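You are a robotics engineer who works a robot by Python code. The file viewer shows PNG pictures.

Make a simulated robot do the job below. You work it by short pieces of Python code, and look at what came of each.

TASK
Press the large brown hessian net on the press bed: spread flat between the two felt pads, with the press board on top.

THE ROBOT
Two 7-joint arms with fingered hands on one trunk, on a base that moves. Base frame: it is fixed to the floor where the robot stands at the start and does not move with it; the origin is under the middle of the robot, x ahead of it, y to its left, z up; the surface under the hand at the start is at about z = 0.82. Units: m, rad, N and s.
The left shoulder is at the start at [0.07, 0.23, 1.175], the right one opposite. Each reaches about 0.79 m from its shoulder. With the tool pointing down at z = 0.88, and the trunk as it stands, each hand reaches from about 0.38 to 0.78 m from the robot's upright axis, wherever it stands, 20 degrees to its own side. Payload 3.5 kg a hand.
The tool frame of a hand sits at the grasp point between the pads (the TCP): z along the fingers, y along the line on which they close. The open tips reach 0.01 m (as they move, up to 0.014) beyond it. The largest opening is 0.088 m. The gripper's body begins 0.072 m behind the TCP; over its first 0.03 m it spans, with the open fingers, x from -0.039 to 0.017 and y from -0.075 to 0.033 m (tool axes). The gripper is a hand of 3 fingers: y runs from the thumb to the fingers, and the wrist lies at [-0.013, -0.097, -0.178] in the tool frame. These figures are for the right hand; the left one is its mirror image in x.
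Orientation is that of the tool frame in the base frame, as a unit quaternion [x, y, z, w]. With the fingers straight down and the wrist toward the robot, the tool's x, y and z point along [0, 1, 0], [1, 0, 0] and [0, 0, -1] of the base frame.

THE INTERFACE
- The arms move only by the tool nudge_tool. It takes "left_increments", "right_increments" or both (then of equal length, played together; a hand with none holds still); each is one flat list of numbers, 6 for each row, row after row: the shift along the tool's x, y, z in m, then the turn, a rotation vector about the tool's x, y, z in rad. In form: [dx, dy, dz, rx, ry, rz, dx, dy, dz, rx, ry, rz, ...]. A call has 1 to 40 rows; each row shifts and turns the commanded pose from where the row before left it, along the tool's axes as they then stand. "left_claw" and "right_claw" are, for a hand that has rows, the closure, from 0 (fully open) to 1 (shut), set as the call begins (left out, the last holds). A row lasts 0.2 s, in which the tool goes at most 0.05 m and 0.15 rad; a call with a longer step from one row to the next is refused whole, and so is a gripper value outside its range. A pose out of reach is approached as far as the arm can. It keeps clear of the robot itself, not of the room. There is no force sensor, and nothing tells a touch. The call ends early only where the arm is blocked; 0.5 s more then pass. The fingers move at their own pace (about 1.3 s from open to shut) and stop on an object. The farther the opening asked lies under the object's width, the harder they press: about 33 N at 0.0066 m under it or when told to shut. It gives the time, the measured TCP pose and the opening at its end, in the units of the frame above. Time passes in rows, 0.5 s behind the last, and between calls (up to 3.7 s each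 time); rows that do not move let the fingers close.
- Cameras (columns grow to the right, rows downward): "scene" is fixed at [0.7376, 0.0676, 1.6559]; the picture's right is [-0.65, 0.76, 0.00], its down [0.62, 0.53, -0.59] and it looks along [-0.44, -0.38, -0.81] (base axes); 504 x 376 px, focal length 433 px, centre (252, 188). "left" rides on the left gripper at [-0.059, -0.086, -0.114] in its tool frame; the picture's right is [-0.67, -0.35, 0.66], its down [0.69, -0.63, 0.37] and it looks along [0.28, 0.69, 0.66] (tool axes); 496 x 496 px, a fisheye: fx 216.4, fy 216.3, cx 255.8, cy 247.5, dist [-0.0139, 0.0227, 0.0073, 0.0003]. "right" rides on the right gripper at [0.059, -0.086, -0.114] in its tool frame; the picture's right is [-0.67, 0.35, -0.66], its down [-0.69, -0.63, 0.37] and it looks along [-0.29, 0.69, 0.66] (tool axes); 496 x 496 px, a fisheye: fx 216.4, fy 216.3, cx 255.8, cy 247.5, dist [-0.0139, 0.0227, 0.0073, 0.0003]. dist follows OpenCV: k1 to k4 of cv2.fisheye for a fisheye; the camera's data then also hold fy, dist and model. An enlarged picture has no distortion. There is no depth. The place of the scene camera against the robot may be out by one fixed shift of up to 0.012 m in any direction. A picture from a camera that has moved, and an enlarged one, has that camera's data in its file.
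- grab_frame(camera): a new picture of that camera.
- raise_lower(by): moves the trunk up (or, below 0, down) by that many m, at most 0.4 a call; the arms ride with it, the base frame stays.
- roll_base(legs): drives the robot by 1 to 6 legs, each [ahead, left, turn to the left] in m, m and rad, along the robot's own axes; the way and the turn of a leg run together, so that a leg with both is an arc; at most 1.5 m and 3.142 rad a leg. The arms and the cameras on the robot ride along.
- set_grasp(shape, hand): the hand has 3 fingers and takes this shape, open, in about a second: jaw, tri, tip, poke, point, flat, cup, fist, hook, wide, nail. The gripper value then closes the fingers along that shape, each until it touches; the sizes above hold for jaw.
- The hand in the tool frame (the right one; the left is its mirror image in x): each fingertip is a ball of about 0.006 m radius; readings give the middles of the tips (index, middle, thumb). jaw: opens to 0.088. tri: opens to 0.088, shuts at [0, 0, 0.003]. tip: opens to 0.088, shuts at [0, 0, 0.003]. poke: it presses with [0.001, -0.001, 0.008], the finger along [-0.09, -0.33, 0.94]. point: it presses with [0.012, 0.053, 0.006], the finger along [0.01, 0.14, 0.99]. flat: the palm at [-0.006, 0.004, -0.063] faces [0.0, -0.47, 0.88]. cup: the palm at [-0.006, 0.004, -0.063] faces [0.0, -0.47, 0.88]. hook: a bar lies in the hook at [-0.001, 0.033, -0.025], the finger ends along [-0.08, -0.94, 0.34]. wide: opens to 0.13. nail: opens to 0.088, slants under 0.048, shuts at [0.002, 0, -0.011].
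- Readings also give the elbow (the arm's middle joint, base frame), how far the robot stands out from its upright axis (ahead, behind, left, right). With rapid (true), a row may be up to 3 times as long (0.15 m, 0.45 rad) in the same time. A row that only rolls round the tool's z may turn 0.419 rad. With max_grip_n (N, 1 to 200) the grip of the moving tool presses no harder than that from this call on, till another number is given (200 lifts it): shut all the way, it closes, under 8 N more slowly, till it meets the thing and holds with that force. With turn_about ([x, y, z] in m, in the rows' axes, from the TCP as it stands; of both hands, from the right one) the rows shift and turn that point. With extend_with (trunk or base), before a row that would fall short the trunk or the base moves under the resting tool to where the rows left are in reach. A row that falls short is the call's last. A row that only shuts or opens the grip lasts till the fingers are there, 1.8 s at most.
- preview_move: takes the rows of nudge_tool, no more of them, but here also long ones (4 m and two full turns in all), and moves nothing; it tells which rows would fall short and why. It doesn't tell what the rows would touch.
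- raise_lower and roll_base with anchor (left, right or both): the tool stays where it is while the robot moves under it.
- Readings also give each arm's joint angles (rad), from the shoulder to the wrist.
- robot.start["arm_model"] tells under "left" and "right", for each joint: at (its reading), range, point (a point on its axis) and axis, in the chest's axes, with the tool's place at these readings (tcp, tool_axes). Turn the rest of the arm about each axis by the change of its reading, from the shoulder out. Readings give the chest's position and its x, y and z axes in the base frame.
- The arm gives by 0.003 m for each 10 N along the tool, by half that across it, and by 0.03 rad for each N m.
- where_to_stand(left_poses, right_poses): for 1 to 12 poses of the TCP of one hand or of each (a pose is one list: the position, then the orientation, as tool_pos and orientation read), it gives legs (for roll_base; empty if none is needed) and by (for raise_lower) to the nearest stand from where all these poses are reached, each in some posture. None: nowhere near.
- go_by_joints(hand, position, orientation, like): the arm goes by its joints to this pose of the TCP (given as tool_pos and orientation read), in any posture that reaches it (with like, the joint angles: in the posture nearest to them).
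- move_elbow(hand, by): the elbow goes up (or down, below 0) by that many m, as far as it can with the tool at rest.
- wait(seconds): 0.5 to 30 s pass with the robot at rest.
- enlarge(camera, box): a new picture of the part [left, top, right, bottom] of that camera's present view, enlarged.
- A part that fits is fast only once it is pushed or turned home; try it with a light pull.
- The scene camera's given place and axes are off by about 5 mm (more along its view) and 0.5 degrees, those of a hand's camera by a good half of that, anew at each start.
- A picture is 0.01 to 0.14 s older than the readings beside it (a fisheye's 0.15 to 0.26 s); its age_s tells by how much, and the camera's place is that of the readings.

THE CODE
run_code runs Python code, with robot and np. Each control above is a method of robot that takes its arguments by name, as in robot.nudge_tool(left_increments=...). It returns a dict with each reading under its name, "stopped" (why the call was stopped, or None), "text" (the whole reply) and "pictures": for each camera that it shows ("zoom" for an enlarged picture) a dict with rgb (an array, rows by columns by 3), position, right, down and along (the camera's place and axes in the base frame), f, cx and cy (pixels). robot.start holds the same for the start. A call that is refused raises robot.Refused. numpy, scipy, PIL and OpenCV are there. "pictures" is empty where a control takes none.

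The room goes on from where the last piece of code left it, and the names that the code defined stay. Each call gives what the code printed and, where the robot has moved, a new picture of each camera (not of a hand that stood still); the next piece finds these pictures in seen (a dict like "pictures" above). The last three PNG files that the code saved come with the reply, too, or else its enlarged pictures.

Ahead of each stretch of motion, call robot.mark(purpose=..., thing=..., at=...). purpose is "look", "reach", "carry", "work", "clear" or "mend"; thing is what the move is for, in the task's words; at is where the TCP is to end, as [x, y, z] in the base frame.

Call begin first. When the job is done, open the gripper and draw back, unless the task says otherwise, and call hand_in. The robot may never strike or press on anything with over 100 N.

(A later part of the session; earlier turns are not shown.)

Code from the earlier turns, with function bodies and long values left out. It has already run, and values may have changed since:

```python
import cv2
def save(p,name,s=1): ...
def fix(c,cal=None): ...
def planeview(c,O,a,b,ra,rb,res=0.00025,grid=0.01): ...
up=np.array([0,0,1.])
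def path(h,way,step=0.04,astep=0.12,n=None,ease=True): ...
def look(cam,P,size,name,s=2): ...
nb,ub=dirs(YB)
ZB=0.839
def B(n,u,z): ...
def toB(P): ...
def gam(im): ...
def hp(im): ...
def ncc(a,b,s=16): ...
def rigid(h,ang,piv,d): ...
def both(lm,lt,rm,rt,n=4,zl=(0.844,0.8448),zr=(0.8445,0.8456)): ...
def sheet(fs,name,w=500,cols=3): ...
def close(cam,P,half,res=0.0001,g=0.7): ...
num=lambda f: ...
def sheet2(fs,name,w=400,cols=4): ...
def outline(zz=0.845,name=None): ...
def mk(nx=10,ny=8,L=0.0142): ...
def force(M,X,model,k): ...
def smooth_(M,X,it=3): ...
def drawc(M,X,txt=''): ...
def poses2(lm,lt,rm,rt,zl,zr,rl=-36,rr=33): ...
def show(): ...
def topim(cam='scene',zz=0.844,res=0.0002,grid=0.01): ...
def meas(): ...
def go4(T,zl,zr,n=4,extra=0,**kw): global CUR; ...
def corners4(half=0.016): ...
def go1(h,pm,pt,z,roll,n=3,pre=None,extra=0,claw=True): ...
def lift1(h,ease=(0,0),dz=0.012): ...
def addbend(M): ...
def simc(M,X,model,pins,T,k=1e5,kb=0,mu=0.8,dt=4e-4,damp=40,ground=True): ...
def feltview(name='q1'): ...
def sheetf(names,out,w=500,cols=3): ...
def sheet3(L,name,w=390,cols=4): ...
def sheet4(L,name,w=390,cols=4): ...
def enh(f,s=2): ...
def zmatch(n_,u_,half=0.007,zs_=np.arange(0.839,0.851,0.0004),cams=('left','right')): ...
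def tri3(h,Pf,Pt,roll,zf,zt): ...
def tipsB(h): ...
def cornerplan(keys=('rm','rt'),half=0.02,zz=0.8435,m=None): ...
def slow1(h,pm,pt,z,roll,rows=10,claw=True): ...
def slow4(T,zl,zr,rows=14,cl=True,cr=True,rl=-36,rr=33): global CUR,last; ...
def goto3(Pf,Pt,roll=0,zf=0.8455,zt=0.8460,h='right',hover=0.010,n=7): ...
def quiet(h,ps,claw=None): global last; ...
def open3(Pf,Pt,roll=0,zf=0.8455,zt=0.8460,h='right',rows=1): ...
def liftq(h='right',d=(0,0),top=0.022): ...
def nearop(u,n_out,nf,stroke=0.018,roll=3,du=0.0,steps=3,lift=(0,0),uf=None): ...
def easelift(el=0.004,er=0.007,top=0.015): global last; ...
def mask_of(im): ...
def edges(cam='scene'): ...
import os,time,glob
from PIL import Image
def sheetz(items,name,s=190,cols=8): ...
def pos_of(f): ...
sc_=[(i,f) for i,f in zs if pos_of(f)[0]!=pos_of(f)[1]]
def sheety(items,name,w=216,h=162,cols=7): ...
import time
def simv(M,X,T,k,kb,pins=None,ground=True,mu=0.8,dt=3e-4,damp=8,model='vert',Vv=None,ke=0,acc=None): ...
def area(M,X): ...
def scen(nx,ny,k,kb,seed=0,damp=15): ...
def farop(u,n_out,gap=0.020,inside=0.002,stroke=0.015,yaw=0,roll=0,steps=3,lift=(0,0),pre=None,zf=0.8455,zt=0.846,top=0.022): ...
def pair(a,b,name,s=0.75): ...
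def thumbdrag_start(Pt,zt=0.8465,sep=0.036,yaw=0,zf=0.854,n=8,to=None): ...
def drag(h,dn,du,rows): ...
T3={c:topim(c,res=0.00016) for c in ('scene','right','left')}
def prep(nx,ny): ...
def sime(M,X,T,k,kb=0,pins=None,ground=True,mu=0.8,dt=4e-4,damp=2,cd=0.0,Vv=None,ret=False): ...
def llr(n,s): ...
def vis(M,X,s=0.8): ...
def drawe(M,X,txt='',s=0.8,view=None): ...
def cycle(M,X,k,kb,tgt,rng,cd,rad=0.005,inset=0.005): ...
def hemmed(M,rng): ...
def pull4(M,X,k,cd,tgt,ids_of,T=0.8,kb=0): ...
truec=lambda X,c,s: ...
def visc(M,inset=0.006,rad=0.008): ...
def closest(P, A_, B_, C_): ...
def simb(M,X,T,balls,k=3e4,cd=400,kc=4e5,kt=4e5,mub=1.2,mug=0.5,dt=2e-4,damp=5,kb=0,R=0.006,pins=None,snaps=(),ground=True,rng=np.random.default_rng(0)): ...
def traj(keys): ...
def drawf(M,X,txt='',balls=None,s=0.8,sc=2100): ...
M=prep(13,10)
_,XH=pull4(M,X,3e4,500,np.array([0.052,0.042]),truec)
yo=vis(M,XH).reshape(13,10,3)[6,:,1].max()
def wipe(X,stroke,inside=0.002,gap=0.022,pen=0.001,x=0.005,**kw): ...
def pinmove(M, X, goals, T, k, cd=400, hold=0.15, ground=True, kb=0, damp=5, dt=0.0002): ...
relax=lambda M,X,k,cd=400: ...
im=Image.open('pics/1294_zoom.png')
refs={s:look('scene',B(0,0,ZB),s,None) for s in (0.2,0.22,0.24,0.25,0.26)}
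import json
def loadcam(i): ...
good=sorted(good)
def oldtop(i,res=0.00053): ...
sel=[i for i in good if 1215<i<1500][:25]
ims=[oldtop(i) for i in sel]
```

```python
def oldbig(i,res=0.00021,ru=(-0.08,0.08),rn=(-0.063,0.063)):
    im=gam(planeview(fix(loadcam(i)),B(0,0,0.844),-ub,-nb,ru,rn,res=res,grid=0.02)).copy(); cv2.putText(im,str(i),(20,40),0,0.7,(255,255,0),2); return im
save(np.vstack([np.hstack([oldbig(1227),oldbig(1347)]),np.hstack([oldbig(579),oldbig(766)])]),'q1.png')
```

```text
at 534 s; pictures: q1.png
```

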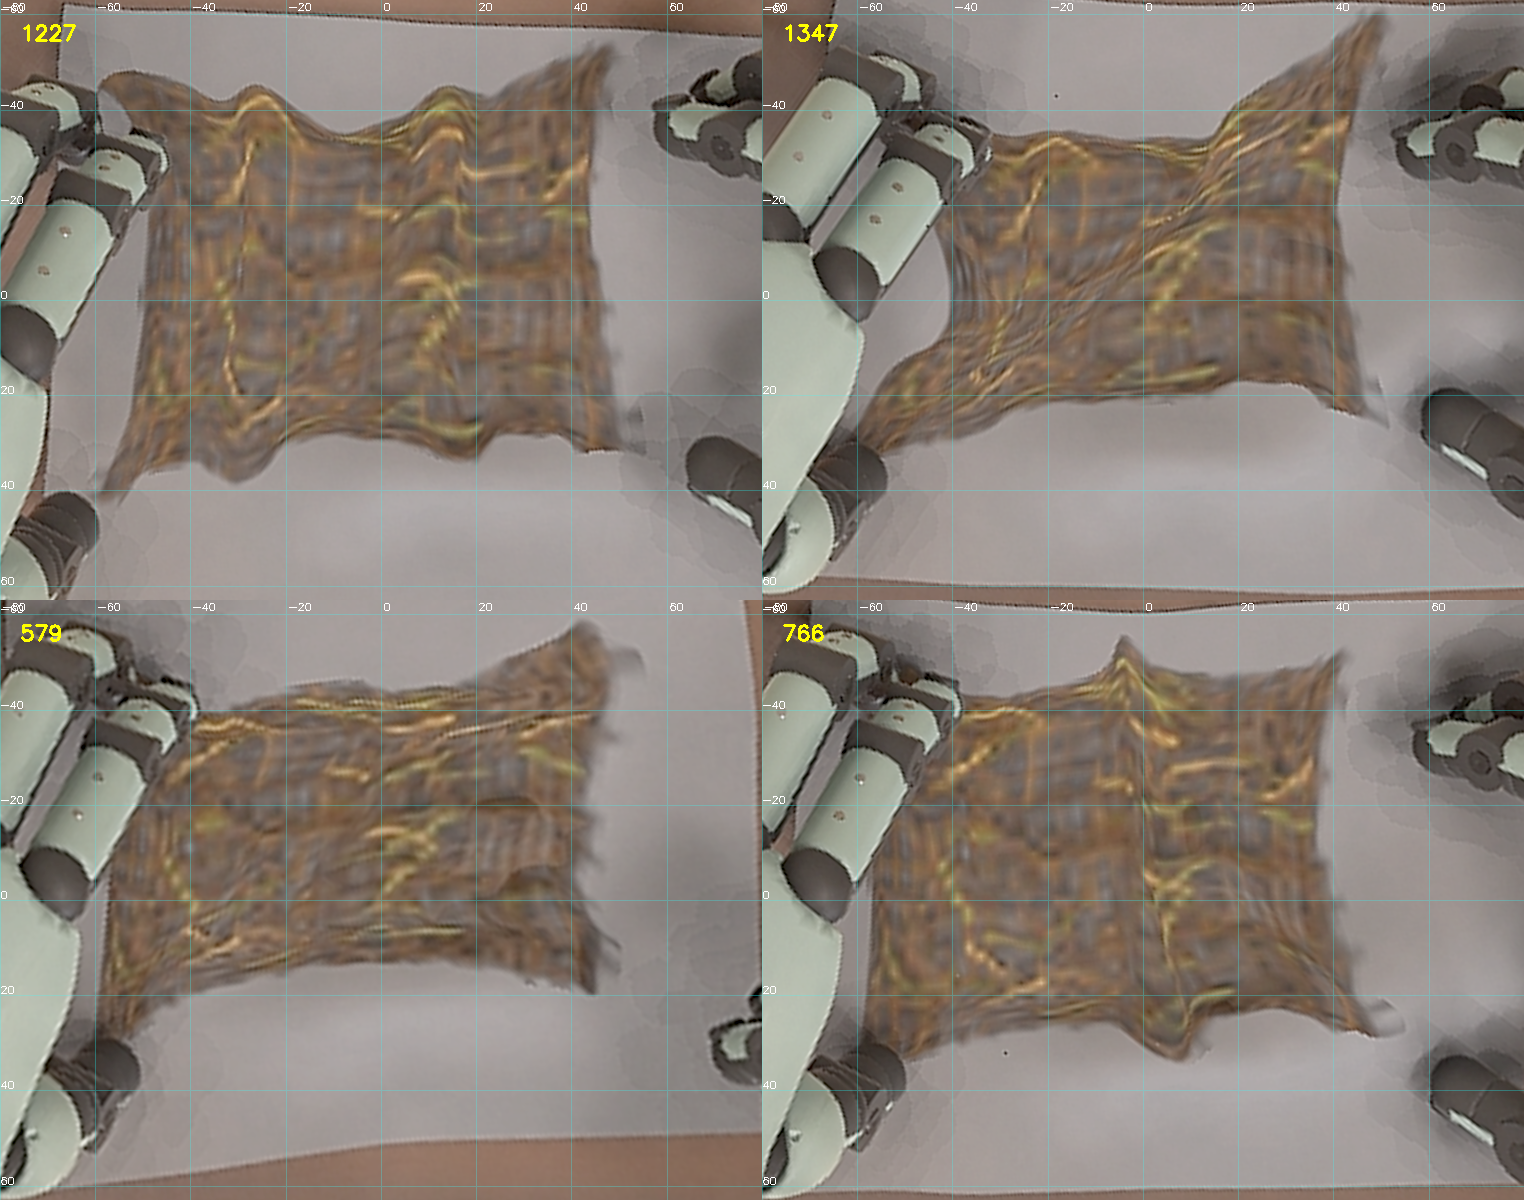

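```python
def big(i,s=740):
    a=Image.open('pics/%d_zoom.png'%i).convert('RGB'); k=s/max(a.size); a=gam(np.array(a.resize((int(a.size[0]*k),int(a.size[1]*k)),Image.LANCZOS))); C=np.zeros((s,s,3),np.uint8); C[:a.shape[0],:a.shape[1]]=a; cv2.putText(C,str(i),(5,25),0,0.8,(255,255,0),2); return C
save(np.vstack([np.hstack([big(165),big(169)]),np.hstack([big(175),big(177)])]),'q1.png')
for i in (165,167,169,173,175,177): 
    c=loadcam(i); print(i,c['rgb'].shape,c['position'],c['f'])
```

```text
165 (496, 496, 3) [ 0.4565 -0.3135  1.029 ] 480.3
167 (496, 496, 3) [0.4266 0.0795 1.0016] 816.0
169 (376, 504, 3) [0.7376 0.0676 1.6559] 2037.0
173 (496, 496, 3) [ 0.302  -0.057   1.0601] 305.3
175 (496, 496, 3) [0.4265 0.0799 1.0014] 212.0
177 (376, 504, 3) [0.7376 0.0676 1.6559] 1523.0
at 534 s; pictures: q1.png
```

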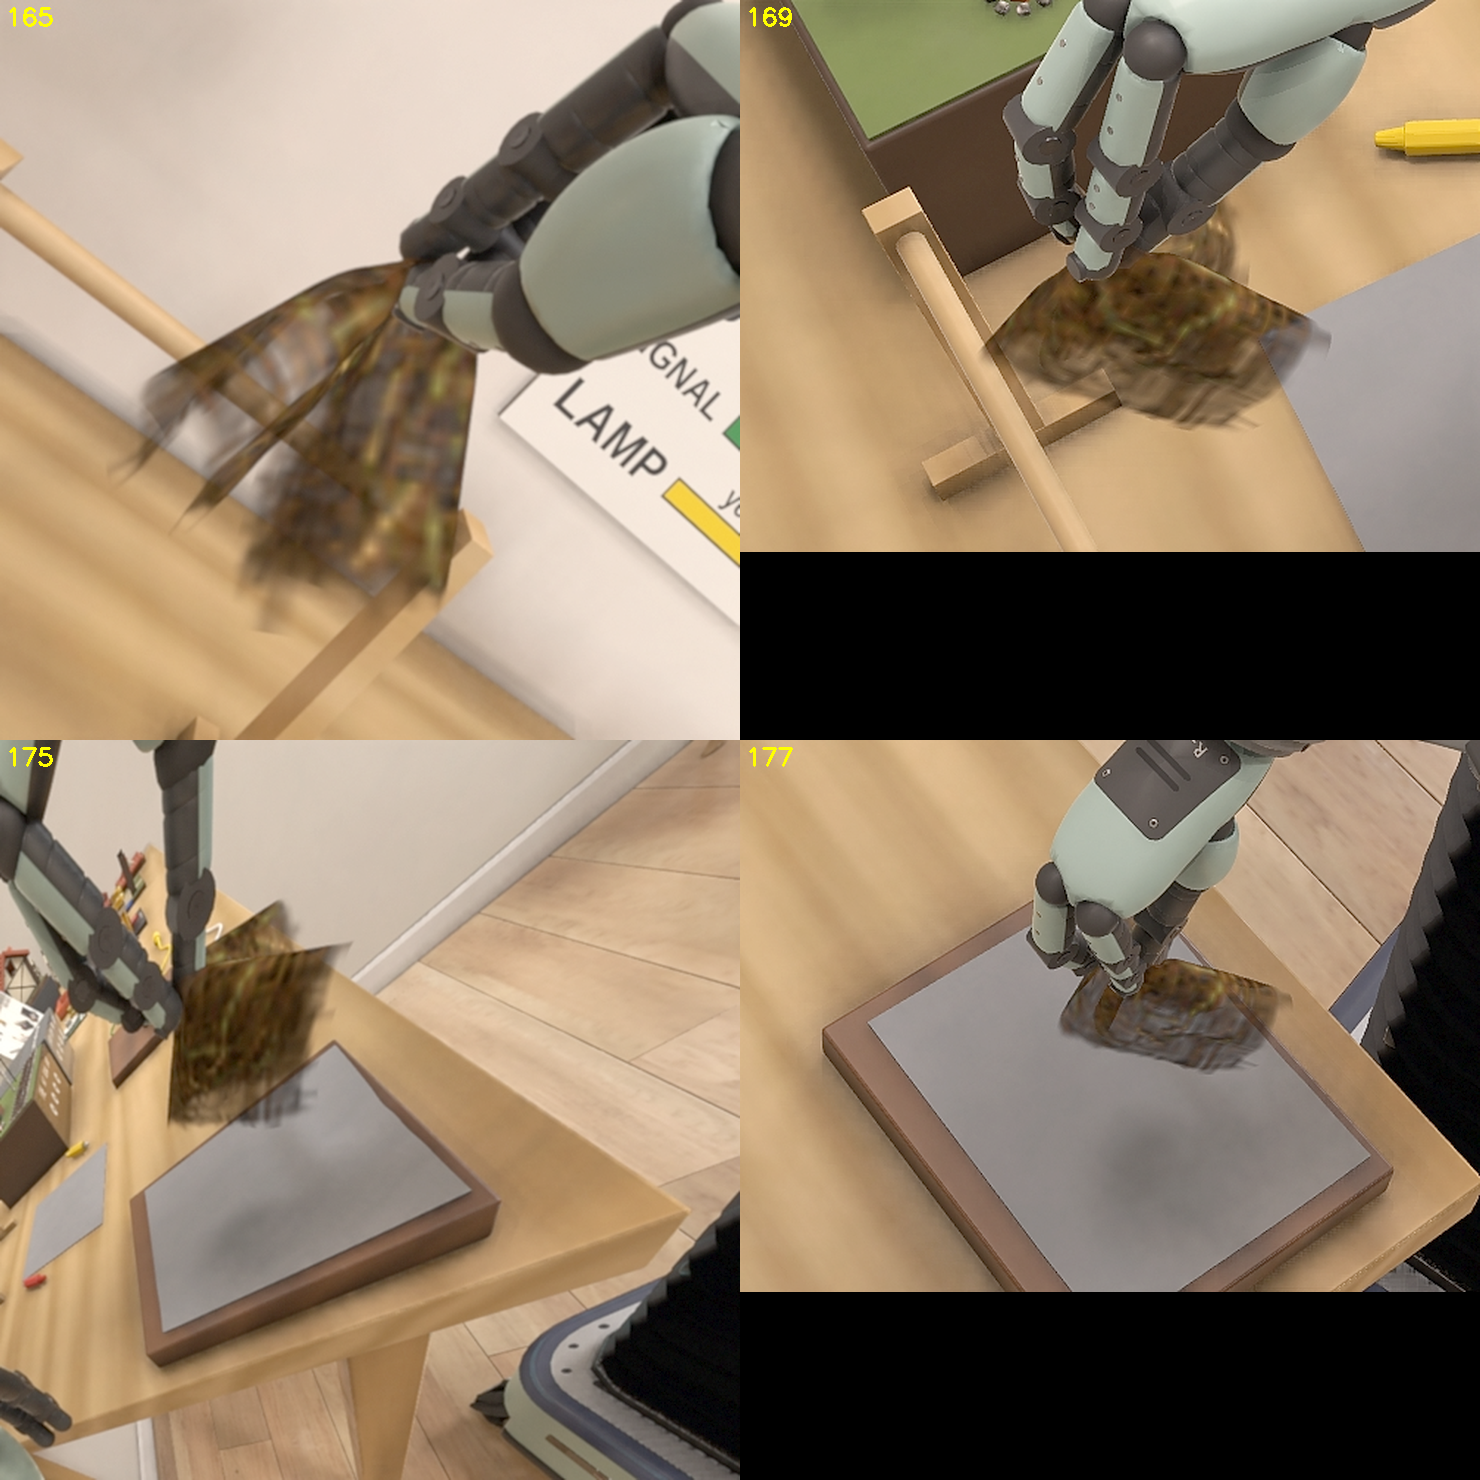

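```python
def lapvis(M,X,it=3,lam=0.5,edge_it=0):
    G=X.reshape(M['nx'],M['ny'],3).copy()
    for _ in range(it):
        H_=G.copy(); H_[1:-1,1:-1]+=lam*((G[2:,1:-1]+G[:-2,1:-1]+G[1:-1,2:]+G[1:-1,:-2])/4-G[1:-1,1:-1])
        H_[0,1:-1]+=lam*0.5*((G[0,2:]+G[0,:-2])/2-G[0,1:-1]); H_[-1,1:-1]+=lam*0.5*((G[-1,2:]+G[-1,:-2])/2-G[-1,1:-1])
        H_[1:-1,0]+=lam*0.5*((G[2:,0]+G[:-2,0])/2-G[1:-1,0]); H_[1:-1,-1]+=lam*0.5*((G[2:,-1]+G[:-2,-1])/2-G[1:-1,-1]); G=H_
    return G.reshape(-1,3)
def two(X,d,k,pen=0.0015,inside=0.002,kc=None):
    z=0.006-pen; y=yo-inside; b=lambda dy,zz:[[0.002,y+dy,zz],[0.004,-y-dy,zz]]
    f=traj([(0,b(0,0.008)),(0.05,b(0,z)),(0.3,b(d,z)),(0.35,b(d,z)),(0.5,b(d,0.008)),(0.55,b(d,0.025))]); s=k/3e4
    Y,Z_=simb(M,X,0.7,f,snaps=[0.34],k=k,kc=4e5*s,kt=4e5*s,cd=400,dt=2e-4 if s<2 else 1e-4); return Y,Z_,f(0.34)
t0=time.time(); rows=[]
for k in (5e3,3e4,3e5):
    row=[]
    for d in (0.012,0.022):
        Y,Z_,c=two(XH,d,k); row+=[drawf(M,Y,'k %.0e d %.0f'%(k,d*1e3),c),drawf(M,Z_,'rel')]
    rows.append(np.hstack(row))
save(np.vstack(rows),'q1.png'); print(time.time()-t0)
```

```text
12.04369330406189
at 534 s; pictures: q1.png
```

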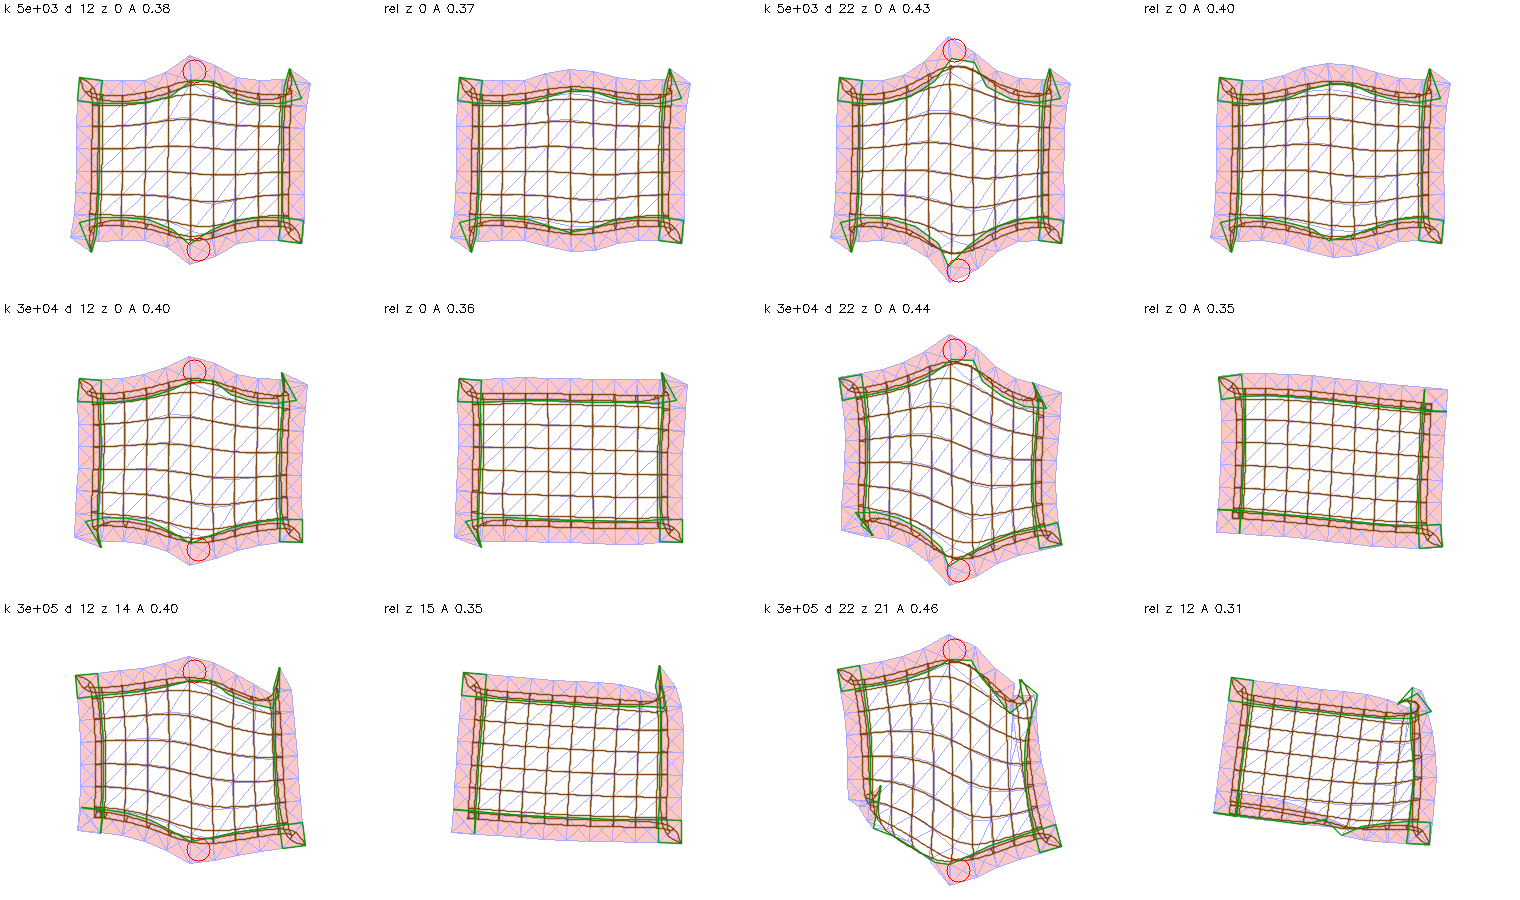

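```python
robot.mark(purpose='mend',thing='felt pad',at=[float(v) for v in B(0.013,-0.018,0.851)])
Pf,Pt=np.array([0.0375,-0.019]),np.array([-0.031,-0.019])
P1,R1,c1,y1=tri3('right',Pf,Pt,0,0.856,0.856); P2,R2,c2,_=tri3('right',Pf,Pt,0,0.8458,0.8460); print(y1,c1,toB(P2+R2@np.array([0.059,-0.086,-0.114])))
quiet('right',path('right',[(P1,R1),(P2+0.004*up,R2),(P2,R2)],n=5),c2)
drag('right',0.012,0.0,5)
T4={c:topim(c,res=0.00016) for c in ('scene','right','left')}
pair(T3['left'],T4['left'],'q1.png'); pair(T4['right'],T4['scene'],'q2.png')
```

```text
(np.float64(1.733835775702456), np.float64(0.7086794135541784)) 0.3628596912891073 [-0.0853  0.0383  0.9615]
None [(0.0408, -0.0085, 0.8478), (0.0404, -0.022, 0.8479), (-0.0319, -0.0165, 0.8482)]
None [(0.0461, -0.007, 0.8474), (0.0453, -0.0207, 0.8472), (-0.025, -0.0133, 0.8476)]
at 537 s; pictures: scene, right, q1.png, q2.png
```

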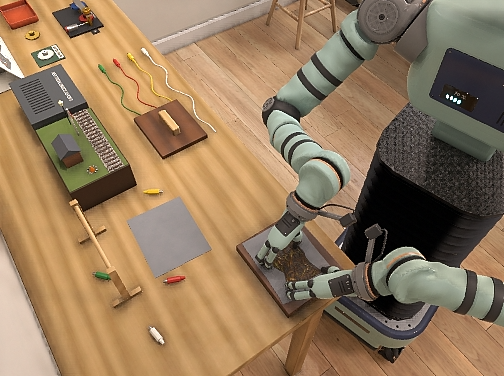

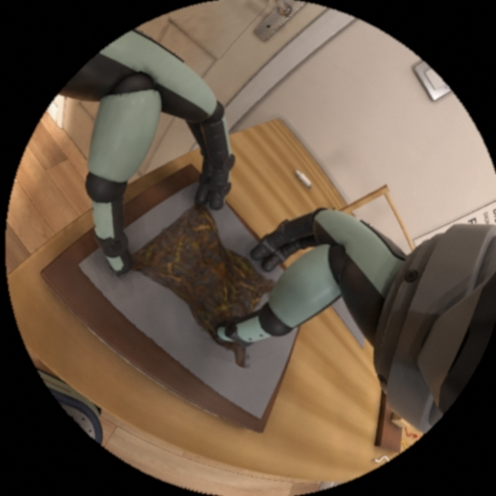

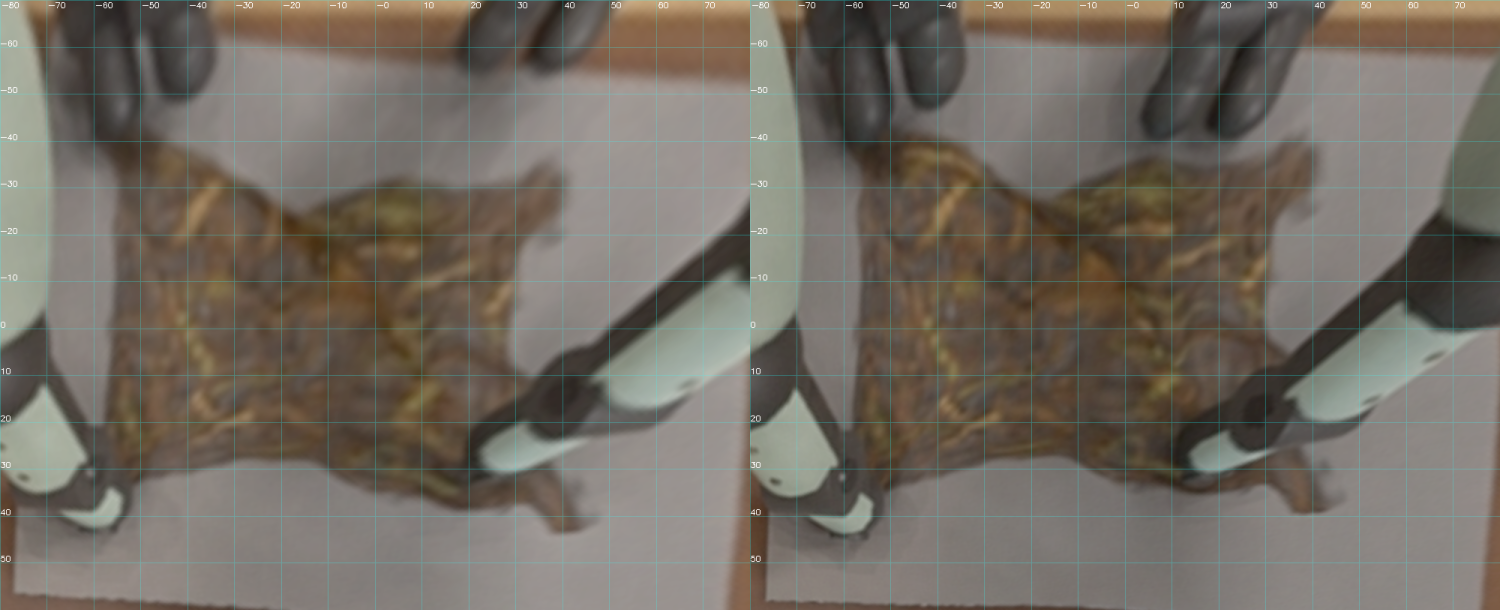

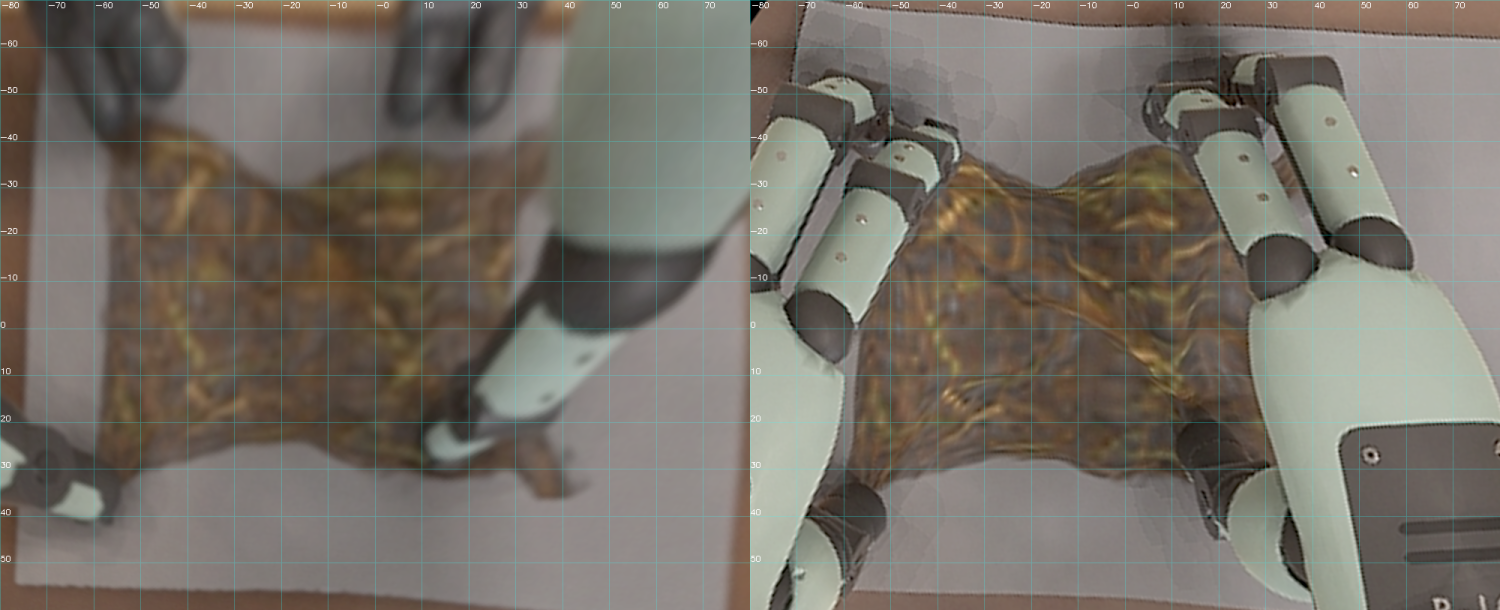

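```python
robot.mark(purpose='work',thing='large brown hessian net',at=[float(v) for v in B(0.017,-0.018,0.851)])
for nf,nt in ((0.0525,-0.022),(0.057,-0.024)): open3((nf,-0.019),(nt,-0.019),0,0.8458,0.8460)
T5={c:topim(c,res=0.00016) for c in ('scene','right','left')}
pair(T4['left'],T5['left'],'q1.png'); pair(T4['scene'],T5['scene'],'q2.png')
```

```text
None [(0.0493, -0.0068, 0.8471), (0.0492, -0.0205, 0.8467), (-0.0256, -0.0144, 0.8476)]
None [(0.0597, -0.008, 0.8466), (0.0587, -0.0233, 0.8475), (-0.0238, -0.0163, 0.8461)]
at 538 s; pictures: scene, right, q1.png, q2.png
```

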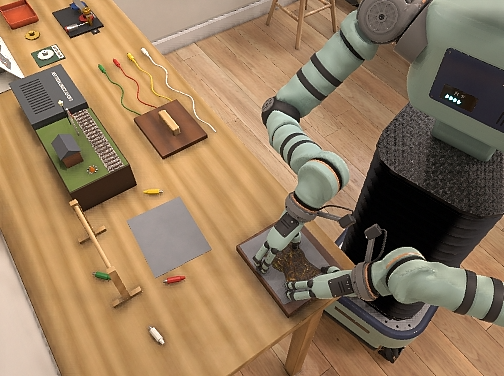

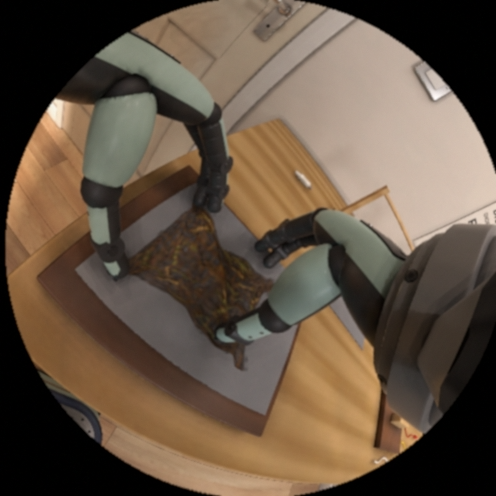

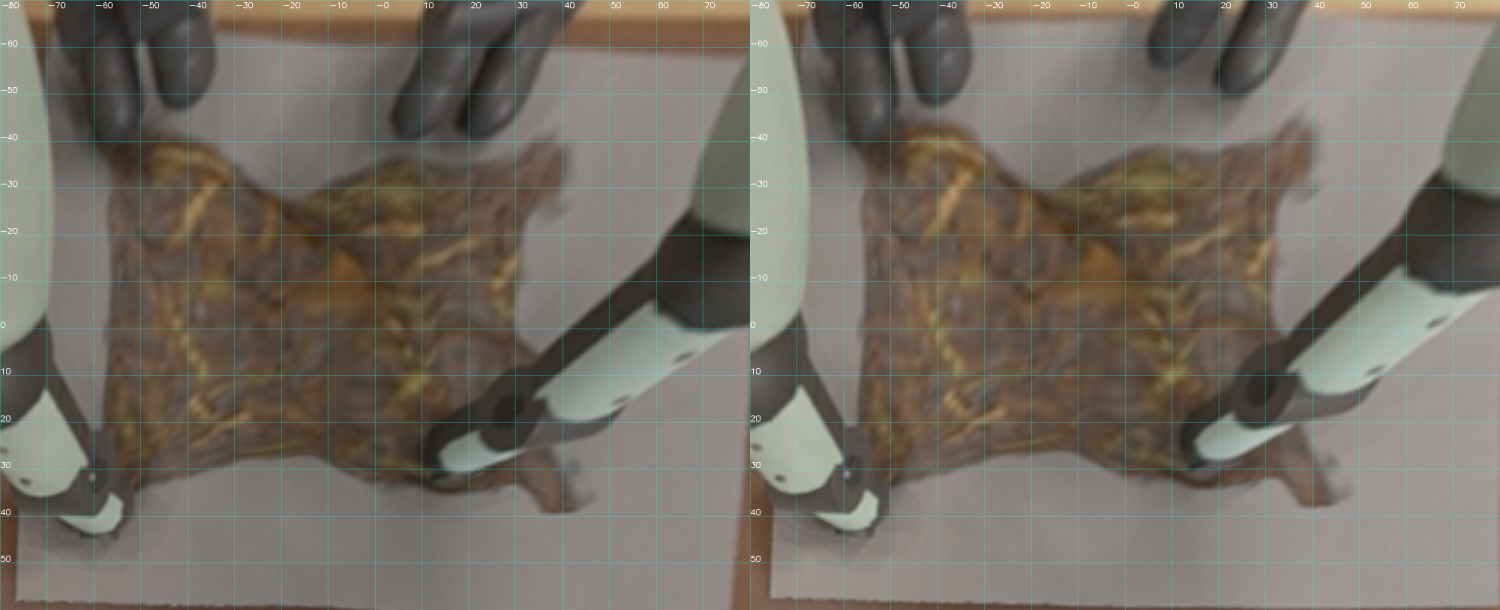

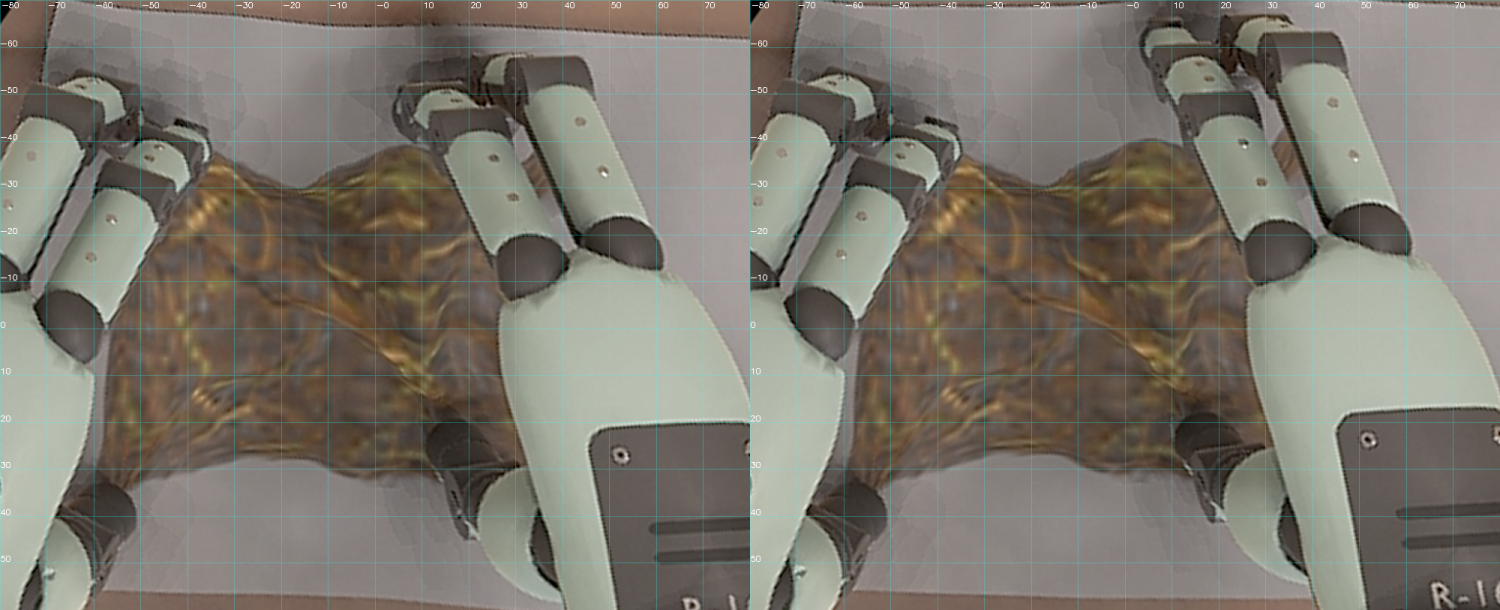

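```python
last=robot.wait(seconds=10)
T6={c:topim(c,res=0.00016) for c in ('scene','right','left')}
print(tipsB('right'))
pair(T5['left'],T6['left'],'q1.png'); pair(T5['scene'],T6['scene'],'q2.png')
```

```text
[array([ 0.062 , -0.0065,  0.8469]), array([ 0.058 , -0.0219,  0.8472]), array([-0.0233, -0.0157,  0.8472])]
at 548 s; pictures: scene, q1.png, q2.png
```

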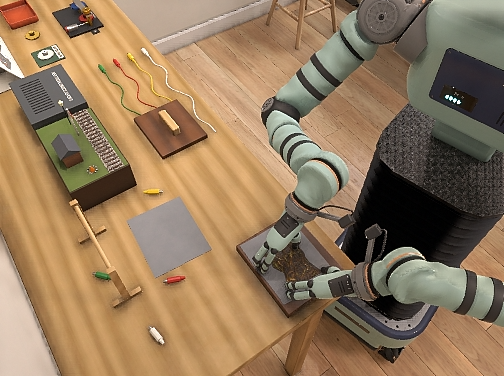

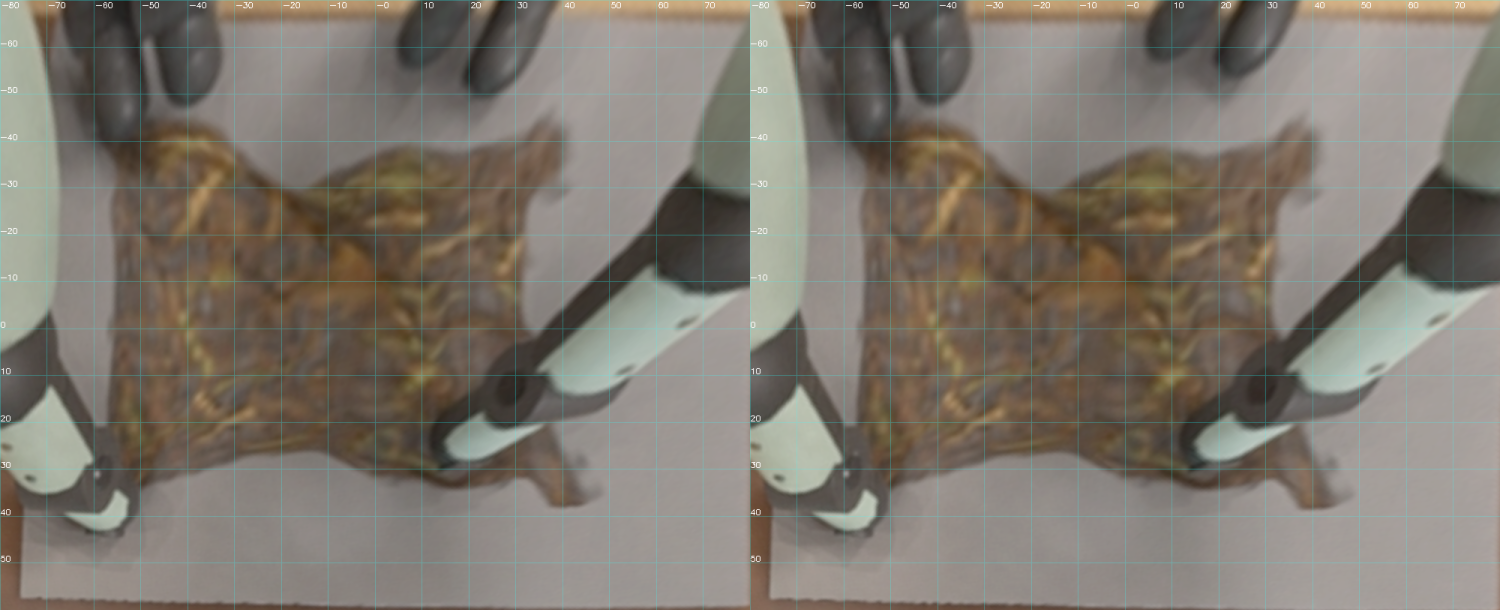

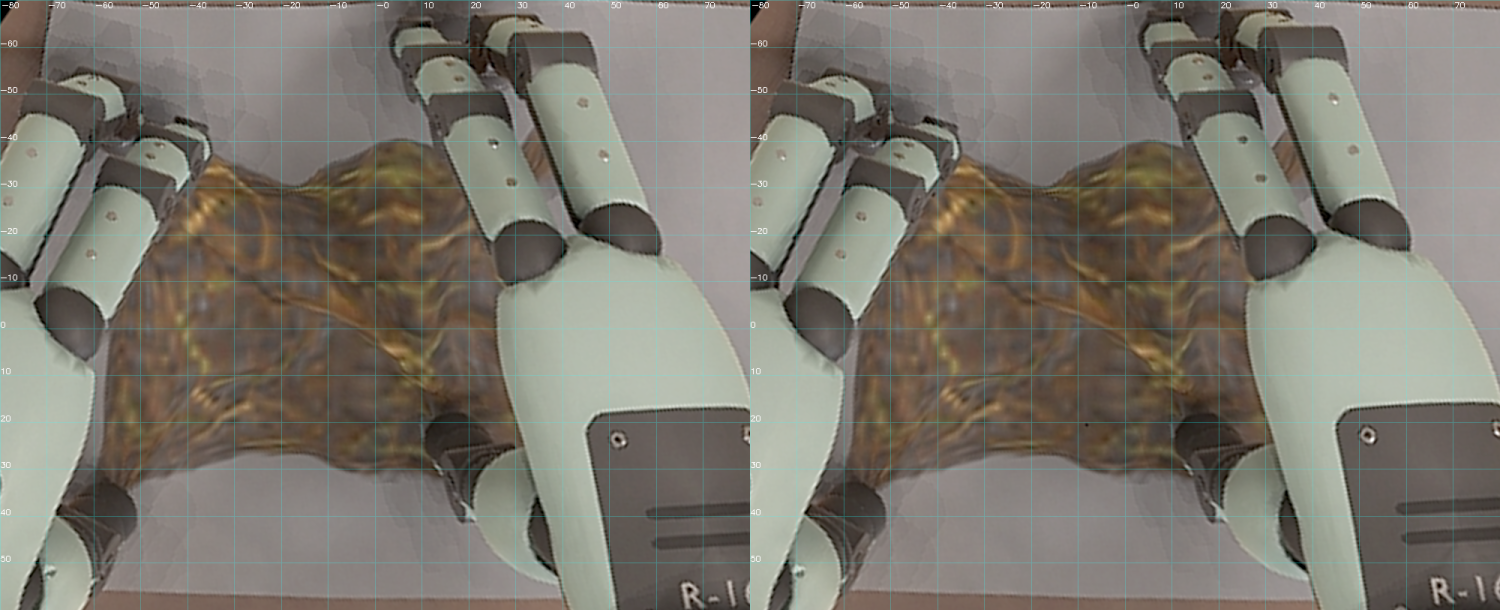

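```python
sel=[i for i in good if 1500<i<2095][:30]
ims=[oldtop(i) for i in sel]
while len(ims)%5: ims.append(0*ims[0])
save(np.vstack([np.hstack(ims[k:k+5]) for k in range(0,len(ims),5)]),'q1.png')
```

```text
at 548 s; pictures: q1.png
```

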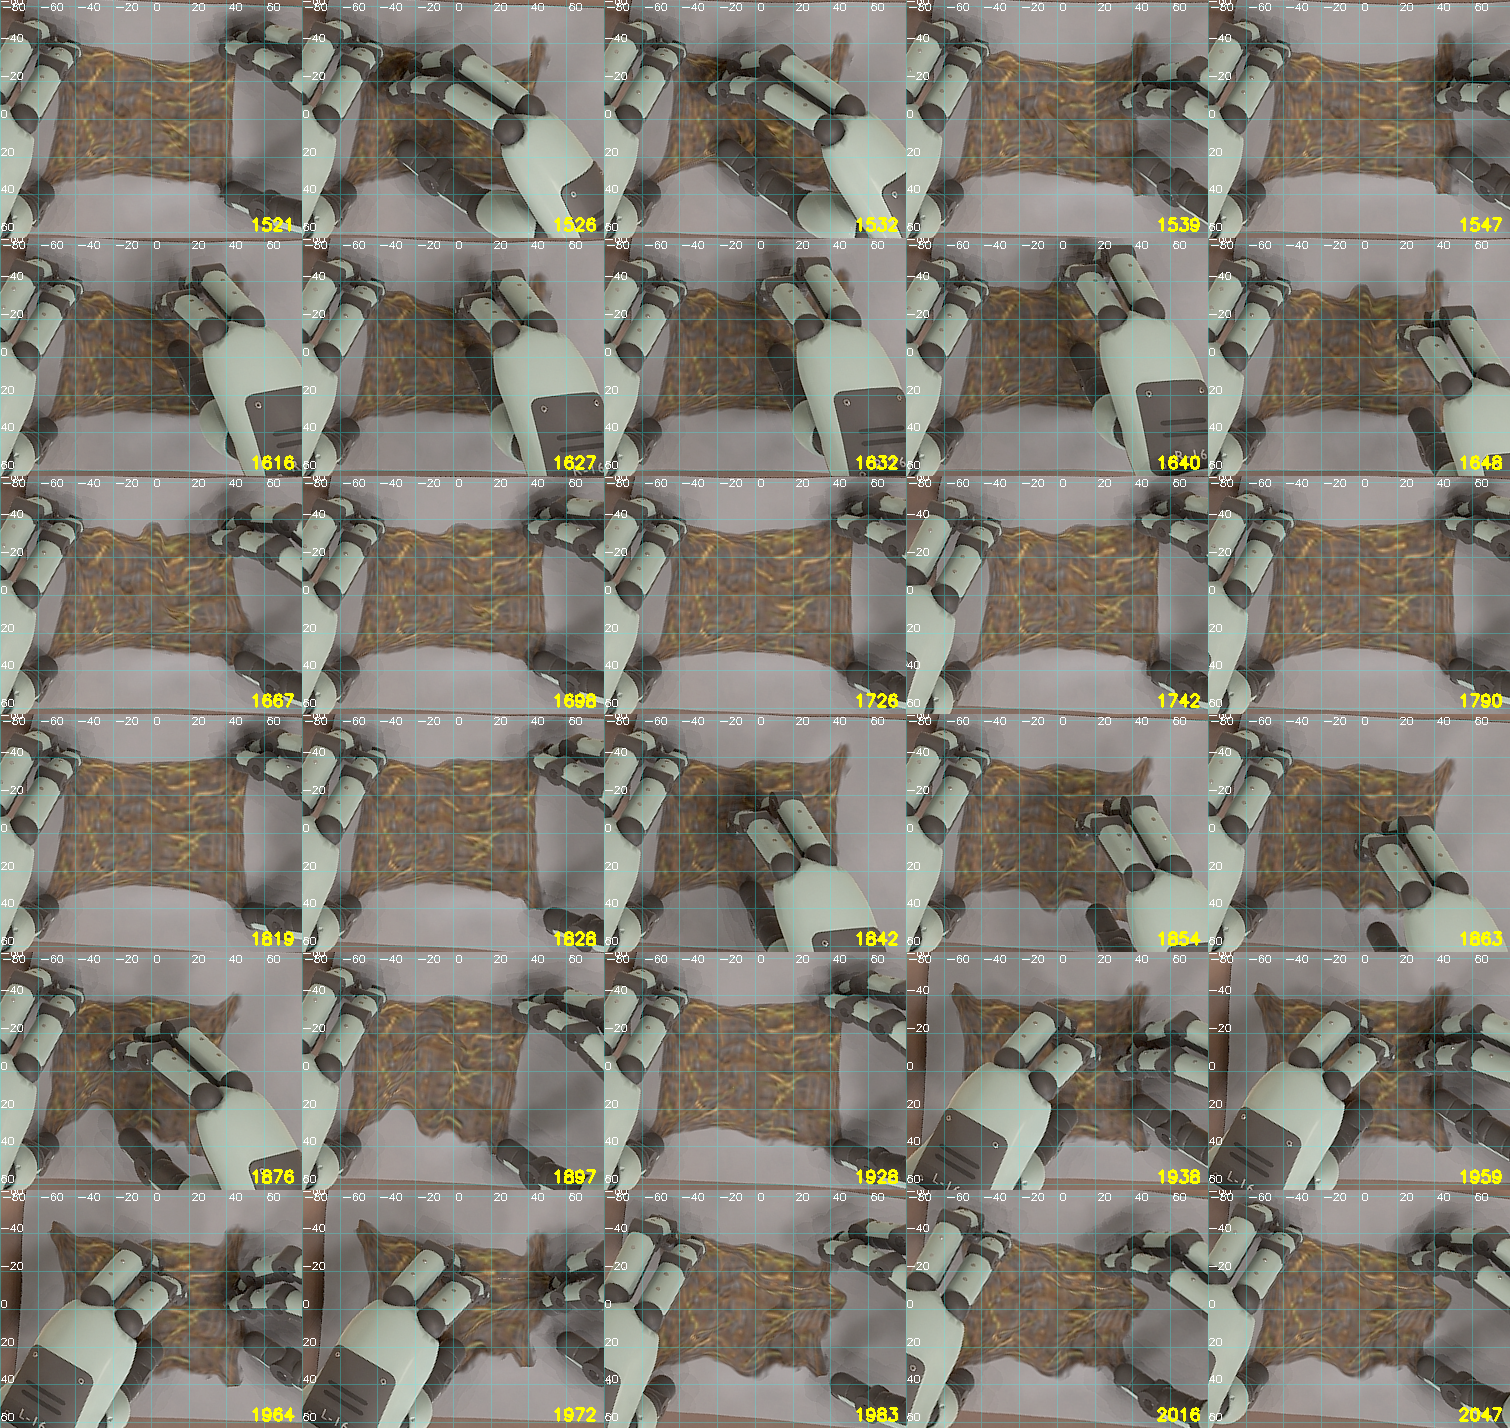

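```python
t0=time.time(); rows=[]
for nx,ny in ((11,9),(14,11)):
  for k,kb in ((2e4,0),(2e5,100)):
    M2=prep(nx,ny); rng=np.random.default_rng(2); X=hemmed(M2,rng); row=[]
    X=simv(M2,X,0.5,k,kb,damp=40); row.append(drawf(M2,X,'vert %d k%.0e'%(nx,k),s=0))
    c=[0,ny-1,(nx-1)*ny,nx*ny-1]; S={i:X[i].copy() for i in c}; G={i:np.r_[np.sign(M2['X0'][i])*[0.055,0.044],0] for i in c}
    Y=simv(M2,X,0.6,k,kb,lambda t:{i:S[i]+(G[i]-S[i])*min(1,t/0.45) for i in c},damp=40); row.append(drawf(M2,Y,'pull',s=0))
    Y=simv(M2,Y,0.4,k,kb,damp=40); row.append(drawf(M2,Y,'rel',s=0)); row.append(drawf(M2,Y,'rel smooth',s=0.8)); rows.append(np.hstack(row))
save(np.vstack(rows),'q1.png'); print(time.time()-t0)
```

```text
7.516711235046387
at 548 s; pictures: q1.png
```

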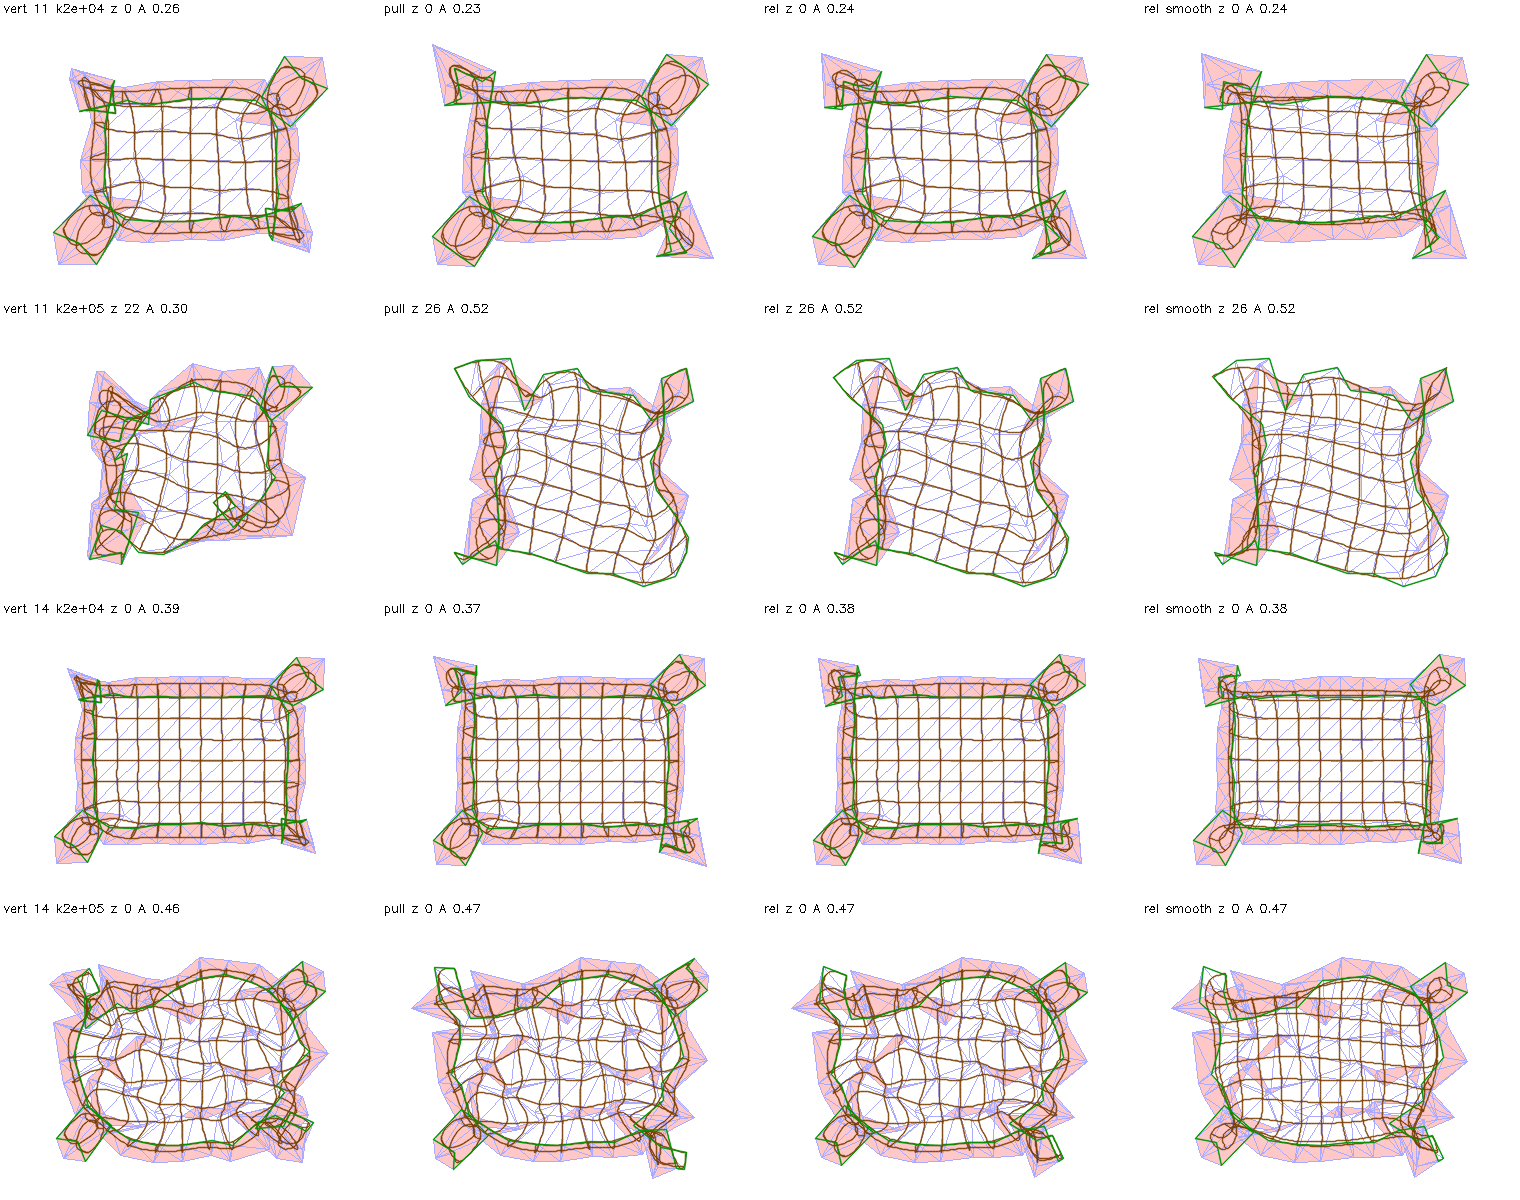

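```python
def pleated(M,rng,pat=(2,3,2)):
    nx,ny=M['nx'],M['ny']; G=np.c_[M['X0'],np.zeros(nx*ny)].reshape(nx,ny,3).copy(); G0=G.copy()
    for i,p in enumerate(pat):
        G[i,:,0]=G0[p,:,0]; G[-1-i,:,0]=G0[-1-p,:,0]; G[:,i,1]=G0[:,p,1]; G[:,-1-i,1]=G0[:,-1-p,1]
    X=G.reshape(-1,3)+rng.normal(0,2e-4,(nx*ny,3)); X[:,2]=np.abs(X[:,2]); return X
def ballpull(M,X,starts,ends,k,pen=0.0012,T=0.3,back=0.0,ks=8,dt=1e-4,**kw):
    z=0.006-pen; S=np.array(starts,float); E=np.array(ends,float); E2=E+(S-E)*back; b=lambda P,zz:np.c_[P,np.full(len(P),zz)]
    f=traj([(0,b(S,0.0075)),(0.04,b(S,z)),(0.04+T,b(E,z)),(0.08+T,b(E,z)),(0.14+T,b(E2,z)),(0.26+T,b(E2,0.0075)),(0.3+T,b(E2,0.025))])
    Y,Z_=simb(M,X,0.4+T,f,snaps=[0.07+T],k=k,kc=ks*k,kt=ks*k,dt=dt,**kw); return Y,Z_,f(0.07+T)
t0=time.time(); rows=[]; MF=prep(19,15); ST={}
for k in (1e5,4e5):
    rng=np.random.default_rng(1); X=simb(MF,pleated(MF,rng),0.1,None,k=k,cd=800,dt=1e-4)[-1]; V_=vis(MF,X).reshape(19,15,3); cs=np.array([V_[0,0,:2],V_[0,-1,:2],V_[-1,0,:2],V_[-1,-1,:2]]); sg=np.sign(cs)
    Y,X1,c=ballpull(MF,X,cs-0.001*sg,sg*[0.060,0.047],k,cd=800,back=0.3,ks=5); row=[drawf(MF,Y,'k %.0e 4 pins'%k,c),drawf(MF,X1,'rel')]; ST[k]=X1
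    V_=vis(MF,X1).reshape(19,15,3); S=np.array([V_[9,-1,:2]-[0,0.002],V_[9,0,:2]+[0,0.002]])
    Y,X2,c=ballpull(MF,X1,S,S+[[0,0.016],[0,-0.016]],k,cd=800,ks=5); row+=[drawf(MF,Y,'two',c),drawf(MF,X2,'rel')]
    rows.append(np.hstack(row))
save(np.vstack(rows),'q1.png'); print(time.time()-t0)
```

```text
20.886775255203247
at 548 s; pictures: q1.png
```

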